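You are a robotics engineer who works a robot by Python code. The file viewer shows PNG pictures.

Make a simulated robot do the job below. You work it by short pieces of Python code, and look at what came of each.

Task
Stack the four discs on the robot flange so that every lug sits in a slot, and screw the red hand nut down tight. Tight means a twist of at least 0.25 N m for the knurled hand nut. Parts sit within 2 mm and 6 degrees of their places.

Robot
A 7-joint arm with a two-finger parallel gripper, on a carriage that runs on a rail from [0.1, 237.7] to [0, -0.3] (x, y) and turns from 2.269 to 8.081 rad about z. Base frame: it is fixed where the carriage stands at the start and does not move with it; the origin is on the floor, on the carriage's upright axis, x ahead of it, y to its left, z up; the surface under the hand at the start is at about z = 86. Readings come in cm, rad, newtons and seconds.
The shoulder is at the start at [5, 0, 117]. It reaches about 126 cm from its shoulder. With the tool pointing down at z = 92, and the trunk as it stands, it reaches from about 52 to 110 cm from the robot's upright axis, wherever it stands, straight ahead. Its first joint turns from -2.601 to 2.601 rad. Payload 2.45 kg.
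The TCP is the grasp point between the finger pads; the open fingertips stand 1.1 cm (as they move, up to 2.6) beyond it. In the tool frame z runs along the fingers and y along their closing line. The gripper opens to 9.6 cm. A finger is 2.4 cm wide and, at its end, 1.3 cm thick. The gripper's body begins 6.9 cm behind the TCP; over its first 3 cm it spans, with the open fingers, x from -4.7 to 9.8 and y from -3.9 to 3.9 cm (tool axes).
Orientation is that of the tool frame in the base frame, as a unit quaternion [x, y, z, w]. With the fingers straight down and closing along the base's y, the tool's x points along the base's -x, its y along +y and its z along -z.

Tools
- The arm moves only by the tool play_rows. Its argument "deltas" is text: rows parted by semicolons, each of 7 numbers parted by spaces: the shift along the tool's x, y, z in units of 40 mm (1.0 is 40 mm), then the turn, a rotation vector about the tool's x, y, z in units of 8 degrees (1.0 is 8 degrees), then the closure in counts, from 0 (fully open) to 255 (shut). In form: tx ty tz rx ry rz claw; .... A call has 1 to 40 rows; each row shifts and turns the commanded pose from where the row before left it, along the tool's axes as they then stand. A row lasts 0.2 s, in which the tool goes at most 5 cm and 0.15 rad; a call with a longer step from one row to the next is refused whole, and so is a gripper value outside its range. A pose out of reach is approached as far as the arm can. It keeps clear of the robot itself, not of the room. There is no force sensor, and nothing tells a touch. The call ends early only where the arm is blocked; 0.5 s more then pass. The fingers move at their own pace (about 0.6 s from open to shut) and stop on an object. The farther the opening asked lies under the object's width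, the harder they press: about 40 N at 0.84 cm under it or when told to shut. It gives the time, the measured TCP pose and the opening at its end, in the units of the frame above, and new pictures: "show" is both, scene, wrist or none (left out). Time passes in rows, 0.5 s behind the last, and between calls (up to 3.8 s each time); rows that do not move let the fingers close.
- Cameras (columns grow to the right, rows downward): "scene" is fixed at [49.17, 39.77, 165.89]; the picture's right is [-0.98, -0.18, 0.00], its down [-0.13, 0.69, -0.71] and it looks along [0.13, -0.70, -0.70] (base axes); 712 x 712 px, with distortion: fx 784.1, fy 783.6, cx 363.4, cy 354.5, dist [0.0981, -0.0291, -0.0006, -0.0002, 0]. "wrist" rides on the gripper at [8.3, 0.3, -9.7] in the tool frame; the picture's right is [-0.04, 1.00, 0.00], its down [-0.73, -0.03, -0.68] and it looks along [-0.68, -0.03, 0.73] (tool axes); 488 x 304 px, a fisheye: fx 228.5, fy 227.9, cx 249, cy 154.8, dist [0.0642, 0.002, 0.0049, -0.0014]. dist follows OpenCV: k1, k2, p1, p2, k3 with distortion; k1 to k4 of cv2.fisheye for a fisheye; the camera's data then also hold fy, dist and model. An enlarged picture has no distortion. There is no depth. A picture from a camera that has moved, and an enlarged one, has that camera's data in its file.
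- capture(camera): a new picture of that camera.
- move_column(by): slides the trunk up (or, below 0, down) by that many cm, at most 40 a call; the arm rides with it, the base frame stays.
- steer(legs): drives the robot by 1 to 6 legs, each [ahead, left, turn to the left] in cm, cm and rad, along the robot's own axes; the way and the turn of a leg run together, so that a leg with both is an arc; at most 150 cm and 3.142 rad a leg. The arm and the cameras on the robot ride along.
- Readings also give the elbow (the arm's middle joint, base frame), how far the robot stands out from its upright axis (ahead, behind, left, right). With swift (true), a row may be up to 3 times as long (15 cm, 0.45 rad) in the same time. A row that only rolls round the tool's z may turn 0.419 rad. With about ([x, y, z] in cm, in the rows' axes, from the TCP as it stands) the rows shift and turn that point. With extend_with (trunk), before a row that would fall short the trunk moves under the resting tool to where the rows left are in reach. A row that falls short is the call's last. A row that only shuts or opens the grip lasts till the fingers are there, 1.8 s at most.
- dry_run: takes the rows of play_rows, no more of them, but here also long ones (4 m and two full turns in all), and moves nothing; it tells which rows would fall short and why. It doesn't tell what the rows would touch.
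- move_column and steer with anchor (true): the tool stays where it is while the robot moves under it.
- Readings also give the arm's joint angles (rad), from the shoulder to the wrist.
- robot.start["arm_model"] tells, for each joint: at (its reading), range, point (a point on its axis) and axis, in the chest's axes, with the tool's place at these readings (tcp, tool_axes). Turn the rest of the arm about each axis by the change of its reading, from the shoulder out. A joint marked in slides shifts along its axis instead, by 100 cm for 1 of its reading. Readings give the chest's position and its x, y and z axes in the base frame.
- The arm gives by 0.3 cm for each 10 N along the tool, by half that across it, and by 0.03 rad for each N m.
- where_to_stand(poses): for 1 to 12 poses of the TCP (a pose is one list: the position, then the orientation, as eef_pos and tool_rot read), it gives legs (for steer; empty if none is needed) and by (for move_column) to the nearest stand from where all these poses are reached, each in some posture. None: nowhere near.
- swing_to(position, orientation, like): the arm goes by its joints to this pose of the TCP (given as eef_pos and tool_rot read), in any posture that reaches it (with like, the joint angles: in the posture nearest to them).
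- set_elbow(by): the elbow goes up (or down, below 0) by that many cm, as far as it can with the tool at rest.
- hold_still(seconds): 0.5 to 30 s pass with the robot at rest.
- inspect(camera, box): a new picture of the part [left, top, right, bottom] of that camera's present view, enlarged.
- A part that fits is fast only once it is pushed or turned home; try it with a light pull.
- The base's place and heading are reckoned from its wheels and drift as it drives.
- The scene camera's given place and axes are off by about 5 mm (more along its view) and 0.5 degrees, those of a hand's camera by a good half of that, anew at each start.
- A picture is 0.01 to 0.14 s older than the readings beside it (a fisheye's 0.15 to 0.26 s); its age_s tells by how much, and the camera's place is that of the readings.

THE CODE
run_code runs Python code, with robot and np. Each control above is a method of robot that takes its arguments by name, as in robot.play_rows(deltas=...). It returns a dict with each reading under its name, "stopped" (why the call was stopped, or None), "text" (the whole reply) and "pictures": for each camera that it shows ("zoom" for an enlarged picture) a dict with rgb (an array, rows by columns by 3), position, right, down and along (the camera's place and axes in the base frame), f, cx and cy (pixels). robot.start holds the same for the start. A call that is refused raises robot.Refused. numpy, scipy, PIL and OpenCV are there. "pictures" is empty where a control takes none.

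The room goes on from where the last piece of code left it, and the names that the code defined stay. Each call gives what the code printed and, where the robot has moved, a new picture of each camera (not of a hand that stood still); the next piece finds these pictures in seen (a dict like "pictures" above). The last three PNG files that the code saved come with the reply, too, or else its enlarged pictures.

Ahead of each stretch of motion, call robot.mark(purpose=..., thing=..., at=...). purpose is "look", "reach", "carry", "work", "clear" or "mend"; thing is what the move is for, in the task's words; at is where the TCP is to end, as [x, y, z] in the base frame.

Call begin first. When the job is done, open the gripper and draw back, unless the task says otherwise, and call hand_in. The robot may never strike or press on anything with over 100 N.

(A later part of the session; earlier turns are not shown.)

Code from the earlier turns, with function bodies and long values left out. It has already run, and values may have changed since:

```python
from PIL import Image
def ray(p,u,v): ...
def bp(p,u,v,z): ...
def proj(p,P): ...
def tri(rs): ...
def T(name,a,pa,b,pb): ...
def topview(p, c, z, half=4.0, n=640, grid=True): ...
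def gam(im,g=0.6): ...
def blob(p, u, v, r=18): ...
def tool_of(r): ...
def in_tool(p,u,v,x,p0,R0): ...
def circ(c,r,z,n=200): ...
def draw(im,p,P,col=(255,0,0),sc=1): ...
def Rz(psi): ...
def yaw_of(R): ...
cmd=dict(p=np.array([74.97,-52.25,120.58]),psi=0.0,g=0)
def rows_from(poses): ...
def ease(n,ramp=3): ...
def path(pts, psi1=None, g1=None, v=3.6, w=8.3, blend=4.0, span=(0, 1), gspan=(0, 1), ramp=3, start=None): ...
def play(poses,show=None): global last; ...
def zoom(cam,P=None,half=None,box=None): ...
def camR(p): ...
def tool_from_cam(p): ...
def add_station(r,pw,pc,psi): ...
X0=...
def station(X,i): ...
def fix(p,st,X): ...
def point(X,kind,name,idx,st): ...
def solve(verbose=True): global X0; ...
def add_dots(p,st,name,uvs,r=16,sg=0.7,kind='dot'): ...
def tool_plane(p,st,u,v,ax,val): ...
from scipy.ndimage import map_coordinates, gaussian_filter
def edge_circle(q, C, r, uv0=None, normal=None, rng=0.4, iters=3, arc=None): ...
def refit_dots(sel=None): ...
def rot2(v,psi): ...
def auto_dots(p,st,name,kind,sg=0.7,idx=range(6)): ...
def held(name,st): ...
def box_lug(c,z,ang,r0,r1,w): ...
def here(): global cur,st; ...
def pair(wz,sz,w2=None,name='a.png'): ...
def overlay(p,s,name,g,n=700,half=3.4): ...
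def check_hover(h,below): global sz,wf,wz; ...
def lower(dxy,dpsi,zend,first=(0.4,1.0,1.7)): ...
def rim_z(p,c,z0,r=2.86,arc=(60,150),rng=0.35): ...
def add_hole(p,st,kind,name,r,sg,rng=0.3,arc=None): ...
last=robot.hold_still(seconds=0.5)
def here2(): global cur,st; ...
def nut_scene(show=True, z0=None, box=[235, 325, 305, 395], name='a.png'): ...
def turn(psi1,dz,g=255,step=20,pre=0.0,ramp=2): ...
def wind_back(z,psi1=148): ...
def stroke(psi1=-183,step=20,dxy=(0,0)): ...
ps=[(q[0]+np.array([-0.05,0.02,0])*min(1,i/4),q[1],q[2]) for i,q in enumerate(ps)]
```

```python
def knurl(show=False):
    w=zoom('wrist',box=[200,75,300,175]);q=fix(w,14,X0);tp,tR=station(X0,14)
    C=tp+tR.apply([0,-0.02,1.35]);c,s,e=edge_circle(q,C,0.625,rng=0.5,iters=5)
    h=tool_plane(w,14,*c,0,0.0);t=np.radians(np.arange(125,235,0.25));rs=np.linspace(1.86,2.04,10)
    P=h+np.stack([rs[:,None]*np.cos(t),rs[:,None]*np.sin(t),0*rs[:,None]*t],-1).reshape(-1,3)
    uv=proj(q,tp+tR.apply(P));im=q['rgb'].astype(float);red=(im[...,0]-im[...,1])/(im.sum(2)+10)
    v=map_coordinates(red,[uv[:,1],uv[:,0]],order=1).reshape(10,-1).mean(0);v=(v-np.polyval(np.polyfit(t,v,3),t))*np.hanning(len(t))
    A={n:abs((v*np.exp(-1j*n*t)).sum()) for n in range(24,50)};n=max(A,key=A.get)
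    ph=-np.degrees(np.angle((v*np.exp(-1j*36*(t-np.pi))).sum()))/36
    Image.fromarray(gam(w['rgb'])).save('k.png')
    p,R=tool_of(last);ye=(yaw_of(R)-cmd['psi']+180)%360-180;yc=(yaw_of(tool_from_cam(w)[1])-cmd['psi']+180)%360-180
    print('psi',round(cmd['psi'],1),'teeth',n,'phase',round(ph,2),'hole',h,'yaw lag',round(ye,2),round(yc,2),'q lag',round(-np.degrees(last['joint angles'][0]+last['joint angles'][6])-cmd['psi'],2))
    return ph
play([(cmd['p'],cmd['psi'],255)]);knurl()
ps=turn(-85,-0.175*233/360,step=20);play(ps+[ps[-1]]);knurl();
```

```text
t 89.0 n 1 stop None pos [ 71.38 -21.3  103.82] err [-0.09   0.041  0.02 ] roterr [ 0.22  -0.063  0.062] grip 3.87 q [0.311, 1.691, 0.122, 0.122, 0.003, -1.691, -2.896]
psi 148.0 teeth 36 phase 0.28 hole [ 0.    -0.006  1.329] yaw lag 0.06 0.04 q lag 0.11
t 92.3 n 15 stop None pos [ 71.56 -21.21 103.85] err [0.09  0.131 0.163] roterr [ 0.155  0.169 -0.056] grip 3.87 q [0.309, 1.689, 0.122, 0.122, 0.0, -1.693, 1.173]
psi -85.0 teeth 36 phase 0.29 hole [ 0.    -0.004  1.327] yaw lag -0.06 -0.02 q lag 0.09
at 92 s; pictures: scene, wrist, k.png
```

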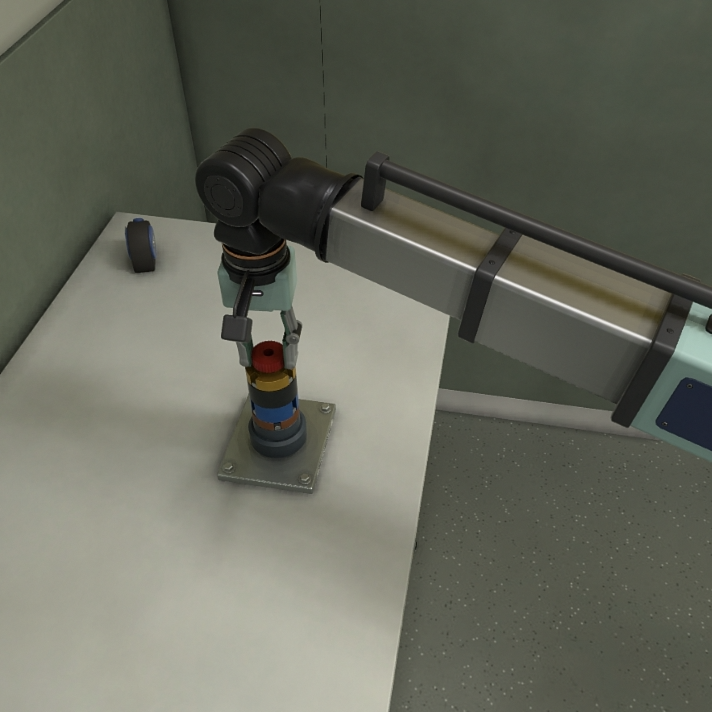

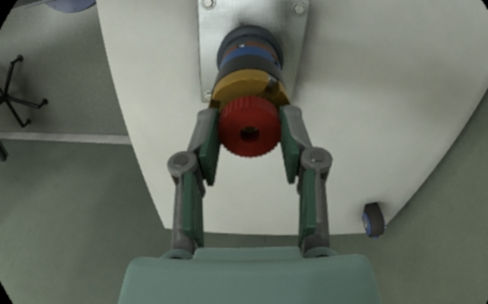

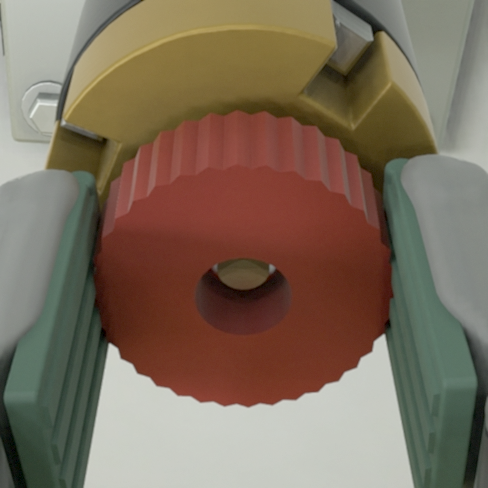

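```python
def snug(ph0,step=24.5,lim=-183.5):
    while cmd['psi']-step>=lim-0.01:
        ps=turn(cmd['psi']-step,-0.175*step/360,step=12.5,ramp=1);play(ps+[ps[-1]]);ph=knurl()
        lag=(yaw_of(tool_of(last)[1])-cmd['psi']+180)%360-180
        if last['stopped'] or lag>0.5 or abs(ph-ph0)>0.4: print('resisting');return True
    return False
snug(0.29)
```

```text
t 93.1 n 3 stop None pos [ 71.57 -21.21 103.84] err [0.1   0.131 0.165] roterr [0.187 0.132 0.122] grip 3.87 q [0.311, 1.689, 0.122, 0.122, 0.002, -1.693, 1.599]
psi -109.5 teeth 36 phase 0.31 hole [ 0.    -0.005  1.329] yaw lag 0.12 0.03 q lag 0.07
t 94.0 n 3 stop None pos [ 71.58 -21.22 103.82] err [0.11  0.121 0.157] roterr [0.211 0.09  0.307] grip 3.87 q [0.311, 1.689, 0.122, 0.122, 0.003, -1.693, 2.023]
psi -134.0 teeth 36 phase 0.23 hole [ 0.    -0.009  1.346] yaw lag 0.31 0.24 q lag 0.27
t 95.0 n 3 stop None pos [ 71.59 -21.23 103.81] err [0.12  0.111 0.159] roterr [ 0.247 -0.07   0.063] grip 3.87 q [0.311, 1.689, 0.122, 0.122, 0.003, -1.691, 2.454]
psi -158.5 teeth 36 phase 0.23 hole [ 0.    -0.006  1.336] yaw lag 0.06 -0.02 q lag 0.08
t 95.8 n 3 stop None pos [ 71.58 -21.24 103.8 ] err [0.11  0.101 0.161] roterr [-0.003 -0.115  0.136] grip 3.87 q [0.311, 1.689, 0.122, 0.122, 0.002, -1.689, 2.88]
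psi -183.0 teeth 36 phase 0.21 hole [ 0.    -0.006  1.338] yaw lag 0.14 0.23 q lag 0.17
at 96 s; pictures: scene, wrist, k.png
```

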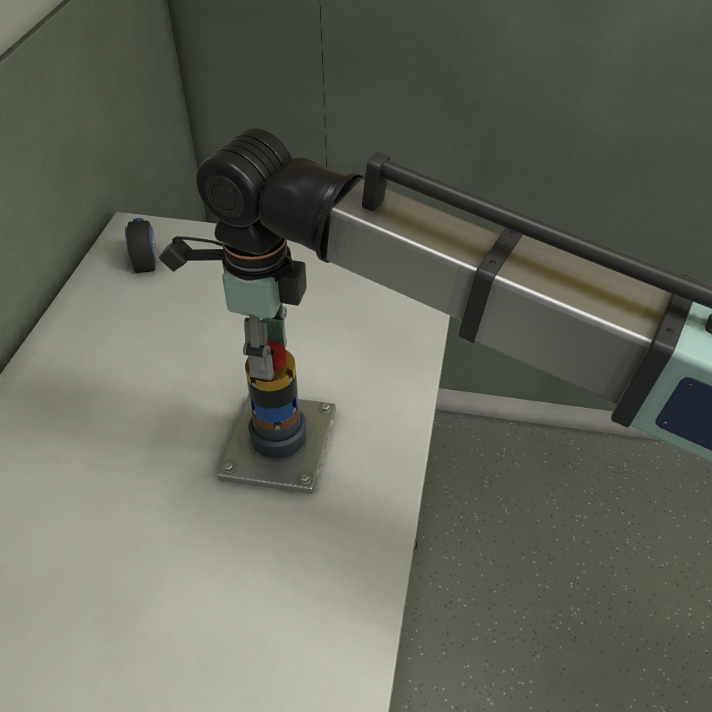

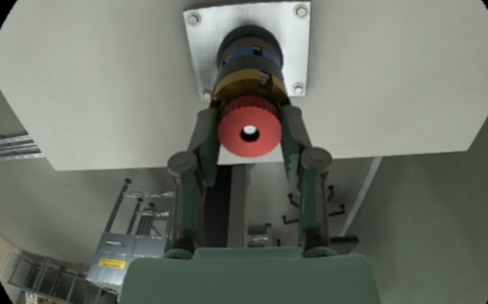

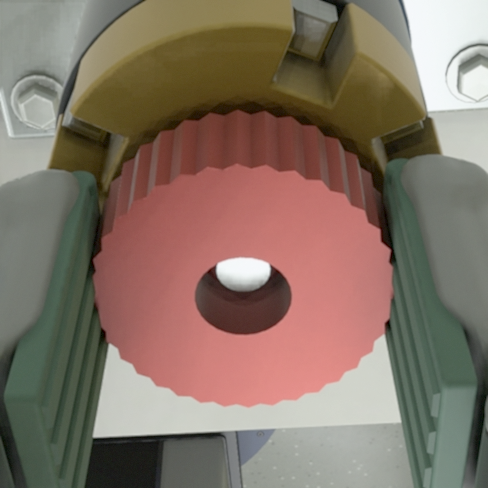

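```python
play(wind_back(103.65,-30));nut_scene(z0=102.32);
```

```text
t 98.7 n 10 stop None pos [ 71.6  -21.47 103.61] err [ 0.13  -0.129 -0.04 ] roterr [0.14  0.081 0.344] grip 5.69 q [0.311, 1.688, 0.122, 0.122, 0.002, -1.689, 0.208]
nut top [ 71.478 -21.29  102.317] scale 1.013 e 0.21
in hand (on x=0) [0.    0.06  1.388] scale 1.019 e 0.26
at 99 s; pictures: scene, wrist, a.png
```

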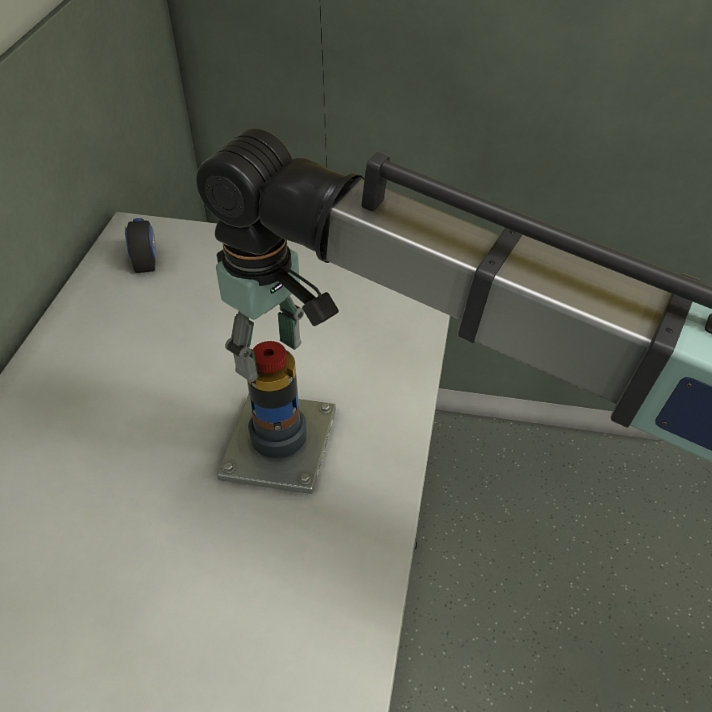

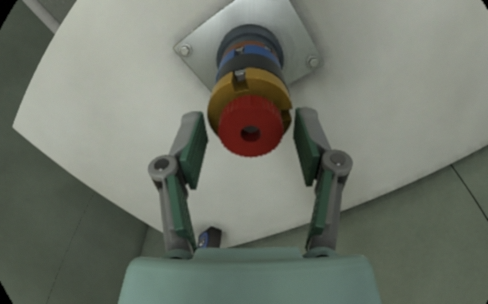

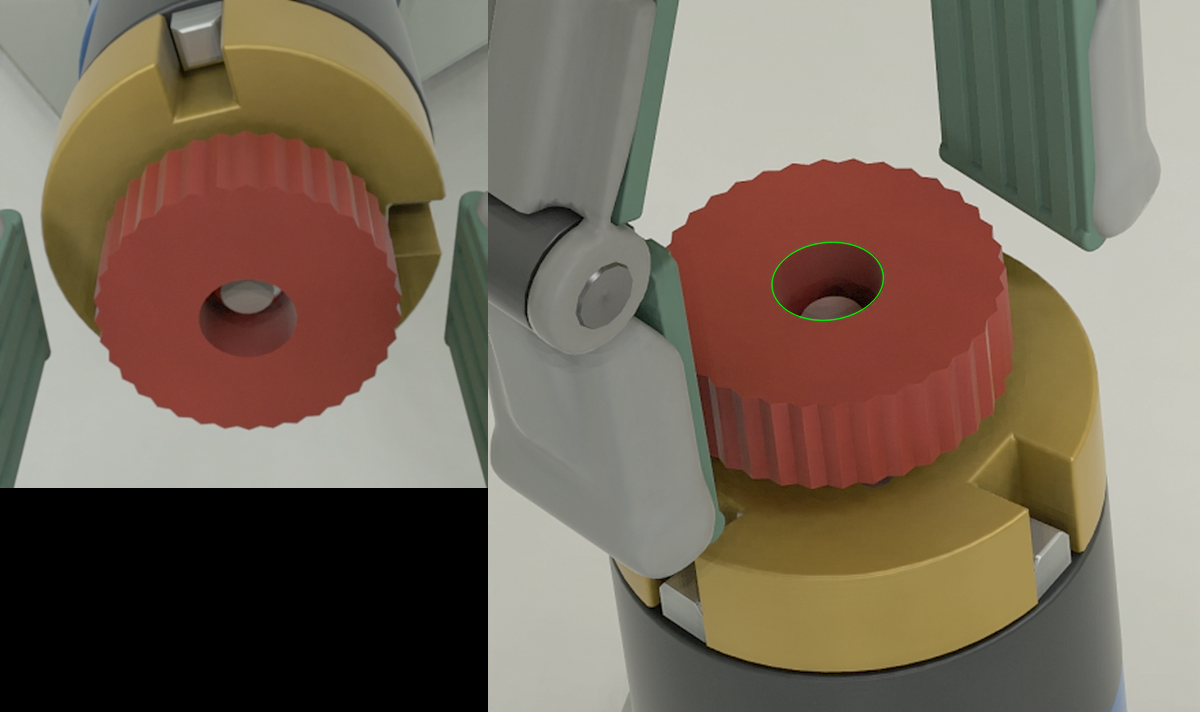

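```python
play([(cmd['p'],cmd['psi'],255)]);ph0=knurl()
snug(ph0)
```

```text
t 99.8 n 1 stop None pos [ 71.56 -21.28 103.57] err [ 0.09   0.061 -0.08 ] roterr [0.14  0.081 0.344] grip 3.89 q [0.311, 1.689, 0.122, 0.122, 0.002, -1.688, 0.208]
psi -30.0 teeth 36 phase 3.59 hole [0.    0.003 1.382] yaw lag 0.34 0.2 q lag 0.26
t 100.7 n 3 stop None pos [ 71.54 -21.3  103.56] err [ 0.07   0.041 -0.078] roterr [ 0.049 -0.154  0.242] grip 3.89 q [0.311, 1.688, 0.122, 0.122, 0.002, -1.688, 0.635]
psi -54.5 teeth 36 phase 3.45 hole [ 0.    -0.002  1.384] yaw lag 0.24 0.22 q lag 0.3
t 101.6 n 3 stop None pos [ 71.51 -21.31 103.55] err [ 0.04   0.031 -0.076] roterr [-0.073 -0.088  0.196] grip 3.89 q [0.311, 1.688, 0.122, 0.122, 0.0, -1.688, 1.065]
psi -79.0 teeth 36 phase 3.45 hole [ 0.    -0.002  1.384] yaw lag 0.2 0.12 q lag 0.16
t 102.5 n 3 stop None pos [ 71.48 -21.43 103.61] err [ 0.01  -0.089 -0.004] roterr [-0.09  -0.071  0.014] grip 3.89 q [0.311, 1.688, 0.122, 0.122, 0.0, -1.688, 1.496]
psi -103.5 teeth 36 phase 3.37 hole [ 0.    -0.005  1.385] yaw lag 0.01 -0.03 q lag -0.03
t 103.4 n 3 stop None pos [ 71.45 -21.42 103.6 ] err [-0.02  -0.079 -0.002] roterr [0.    0.    0.105] grip 3.89 q [0.311, 1.688, 0.122, 0.122, -0.002, -1.688, 1.922]
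psi -128.0 teeth 36 phase 3.18 hole [ 0.    -0.013  1.396] yaw lag 0.1 -0.03 q lag 0.06
resisting
at 103 s; pictures: scene, wrist, k.png
```

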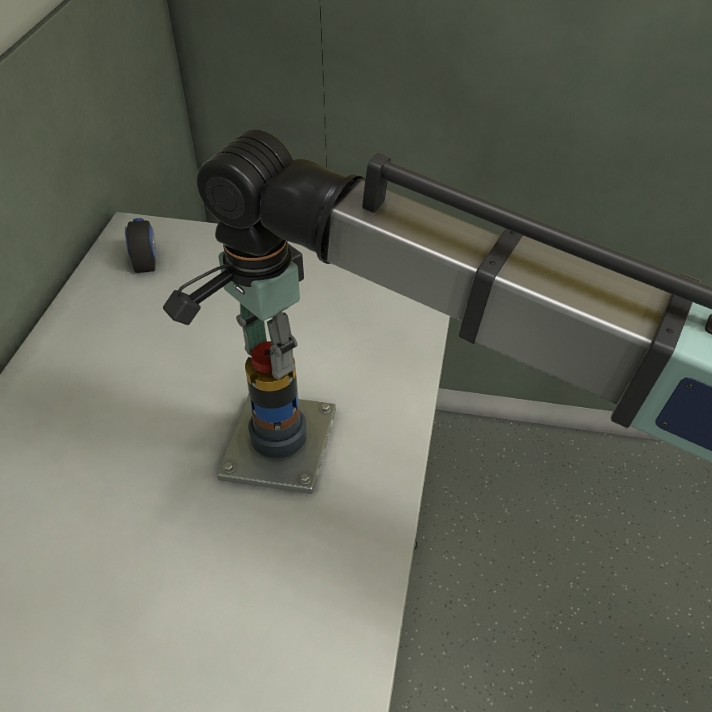

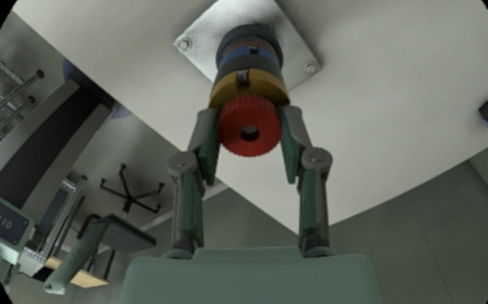

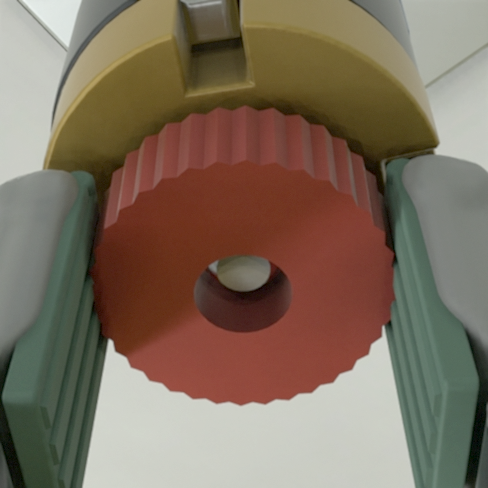

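```python
def snug(ph0,step=24.5,lim=-183.5):
    while cmd['psi']-step>=lim-0.01:
        ps=turn(cmd['psi']-step,-0.175*step/360,step=12.5,ramp=1);play(ps+[ps[-1]]);ph=knurl()
        lag=(yaw_of(tool_of(last)[1])-cmd['psi']+180)%360-180
        if last['stopped'] or lag>0.55 or abs(ph-ph0)>0.8: print('resisting');return True
    return False
print(snug(3.3,step=27.5))
```

```text
t 104.5 n 4 stop None pos [ 71.44 -21.39 103.58] err [-0.03  -0.049 -0.009] roterr [-0.112 -0.024  0.21 ] grip 3.89 q [0.309, 1.688, 0.122, 0.122, -0.002, -1.689, 2.4]
psi -155.5 teeth 36 phase 3.36 hole [ 0.    -0.006  1.388] yaw lag 0.21 0.28 q lag 0.29
t 105.6 n 4 stop None pos [ 71.33 -21.31 103.51] err [-0.14   0.031 -0.066] roterr [0.121 0.226 1.281] grip 3.86 q [0.311, 1.688, 0.122, 0.122, 0.0, -1.691, 2.862]
psi -183.0 teeth 36 phase -4.74 hole [ 0.    -0.009  1.306] yaw lag 1.28 1.21 q lag 1.2
resisting
True
at 106 s; pictures: scene, wrist, k.png
```

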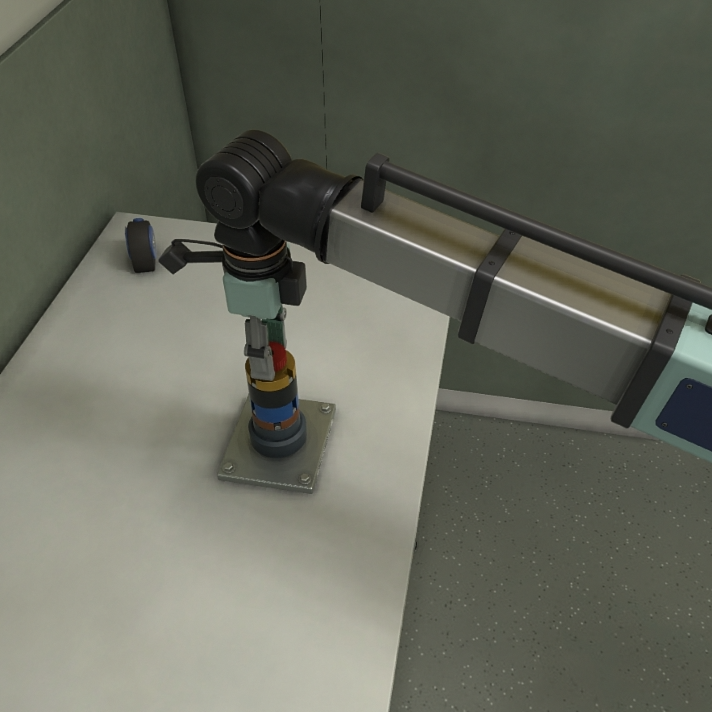

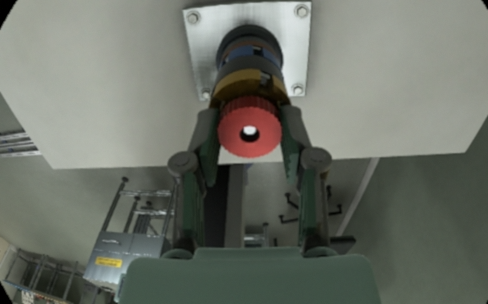

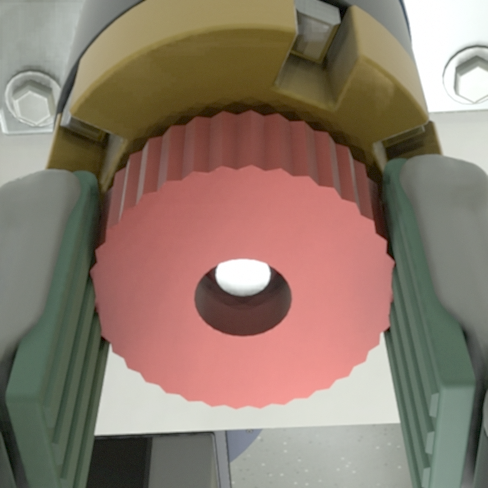

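```python
last=robot.hold_still(seconds=0.6);print(last['eef_pos'],last['joint angles']);knurl();
```

```text
[71.33, -21.31, 103.51] [0.311, 1.688, 0.122, 0.122, 0.0, -1.691, 2.866]
psi -183.0 teeth 36 phase 4.67 hole [ 0.    -0.007  1.317] yaw lag 1.05 0.95 q lag 0.97
at 106 s; pictures: scene, wrist, k.png
```

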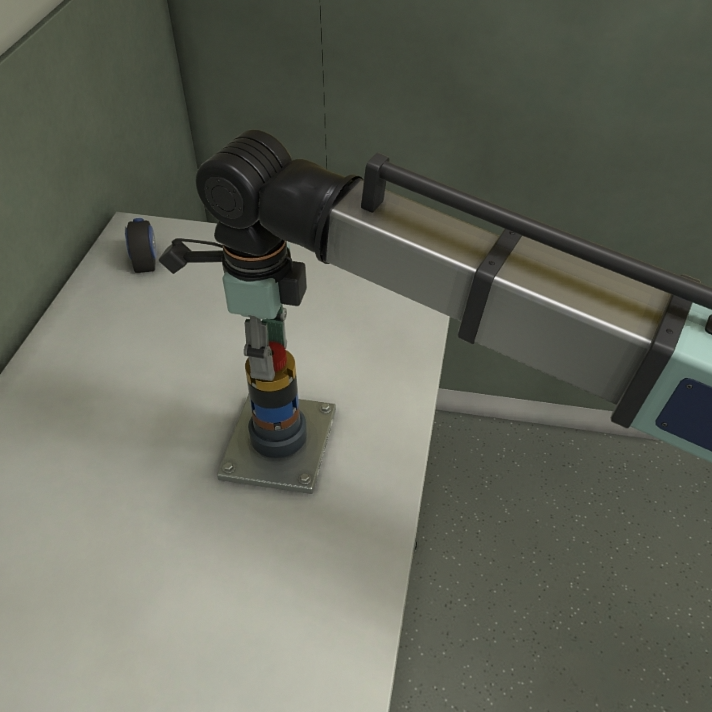

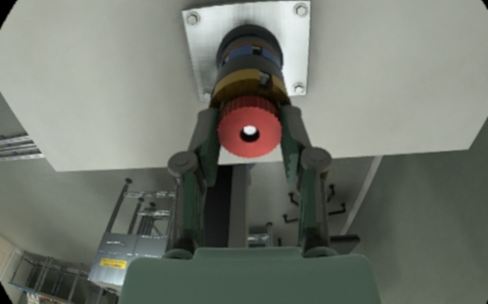

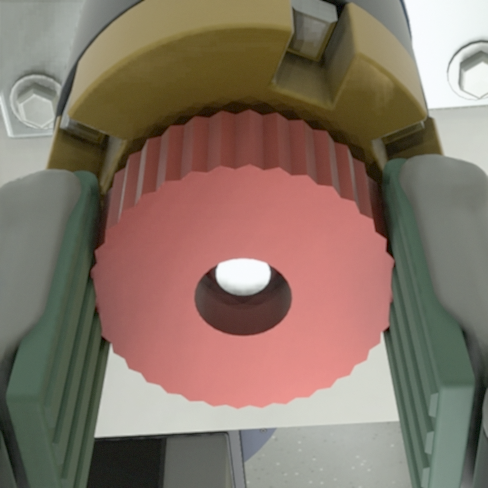

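```python
tg=cmd['p']+[0,0,11]
robot.mark(purpose='clear',thing='red hand nut',at=list(tg))
ps=[(cmd['p'],cmd['psi'],105)];ps+=path([tg],g1=0,start=ps[0],v=2.5,ramp=2,gspan=(0,0.7))
play(ps+[ps[-1]]);nut_scene(z0=102.25)
sz=zoom('scene',box=[225,335,330,440]);wz=zoom('wrist',box=[210,10,290,90]);pair(wz,sz,name='b.png')
q=fix(sz,None,X0)
for k,th in (('syel',1.63),('sblk',2.98),('sblu',2.61),('sbrn',1.38)):
    c=X0[k];print(k,c[2],'bottom rim',rim_z(sz,c,c[2]-th,arc=(75,145),rng=0.25))
```

```text
t 108.7 n 9 stop None pos [ 71.32 -21.19 114.58] err [-0.15   0.151  0.004] roterr [-0.112  0.118  0.136] grip 9.57 q [0.309, 1.84, 0.133, 0.133, 0.0, -1.84, 2.883]
nut top [ 71.479 -21.29  102.251] scale 1.012 e 0.13
in hand (on x=0) [0.    0.193 1.343] scale 1.042 e 2.37
syel 100.51268718501063 bottom rim [98.883 98.888 98.888]
sblk 98.85027186421763 bottom rim [95.895 95.9   95.905]
sblu 95.88449696687118 bottom rim [93.219 93.224 93.229]
sbrn 93.25630166962738 bottom rim [91.806 91.811 91.853]
at 109 s; pictures: scene, wrist, a.png, b.png
```

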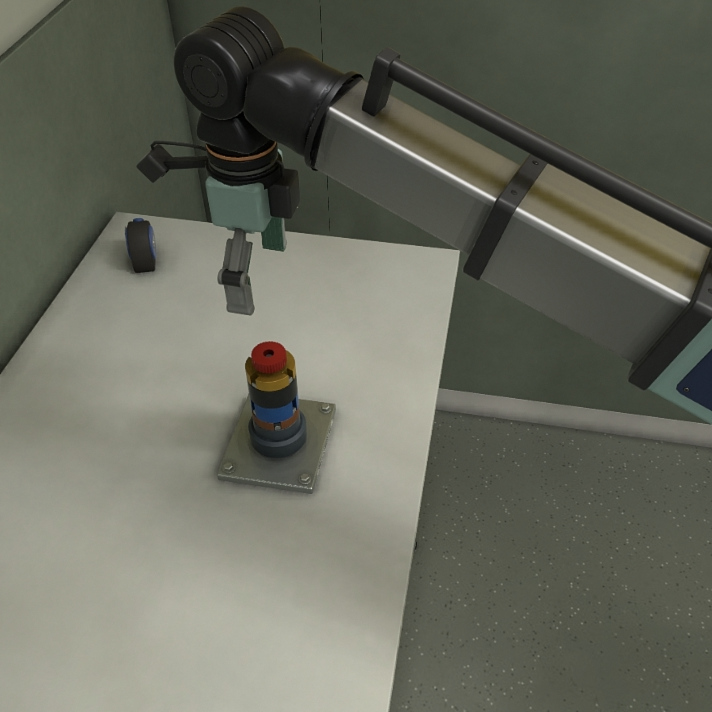

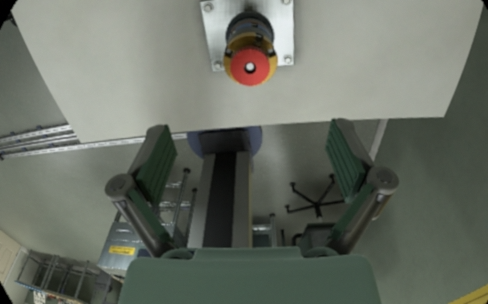

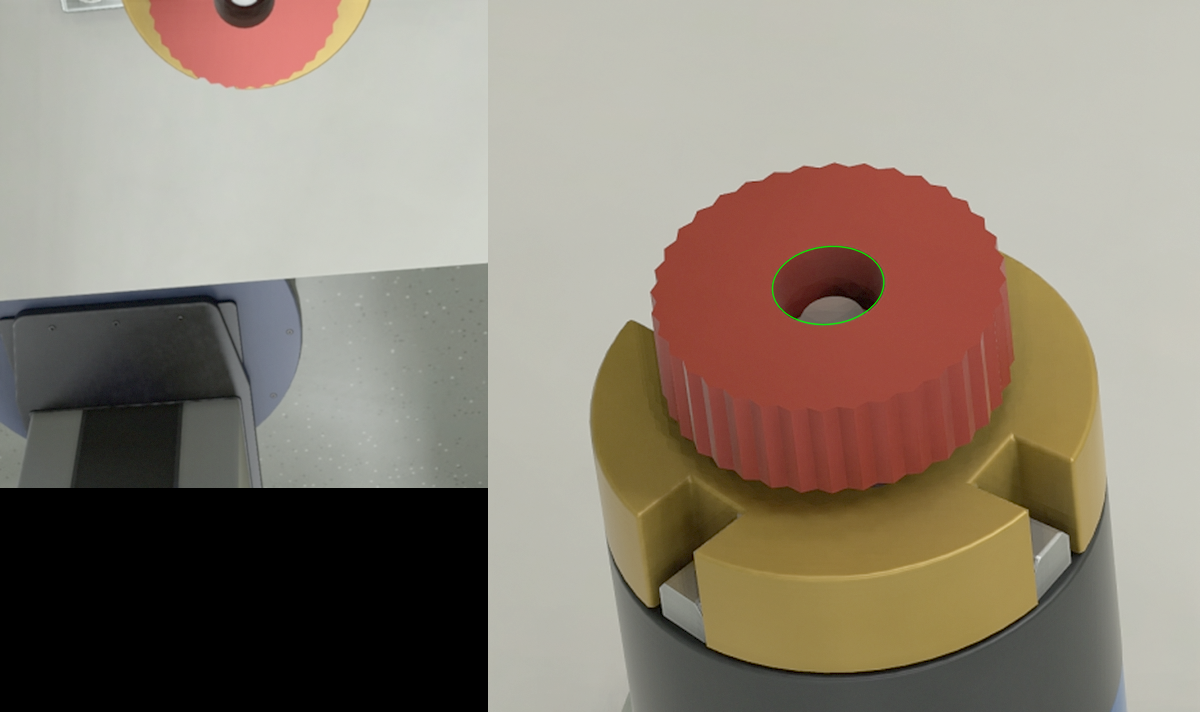

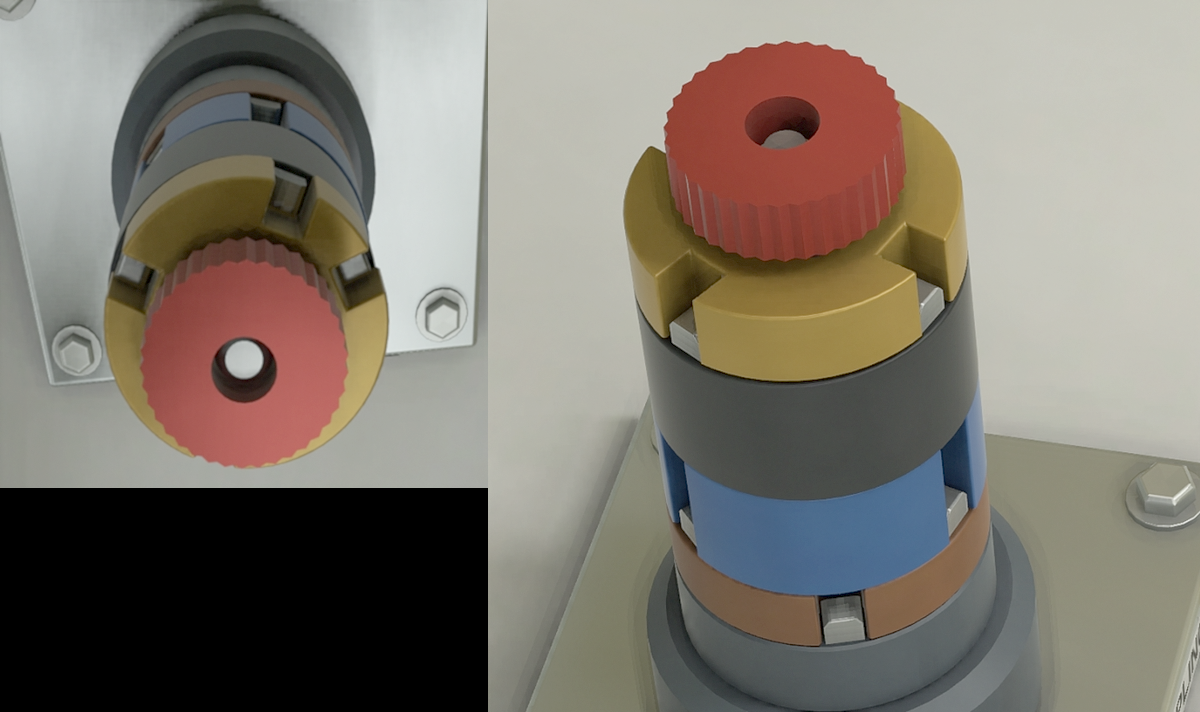

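Request:
hand_in()

```text
Handed in.
```

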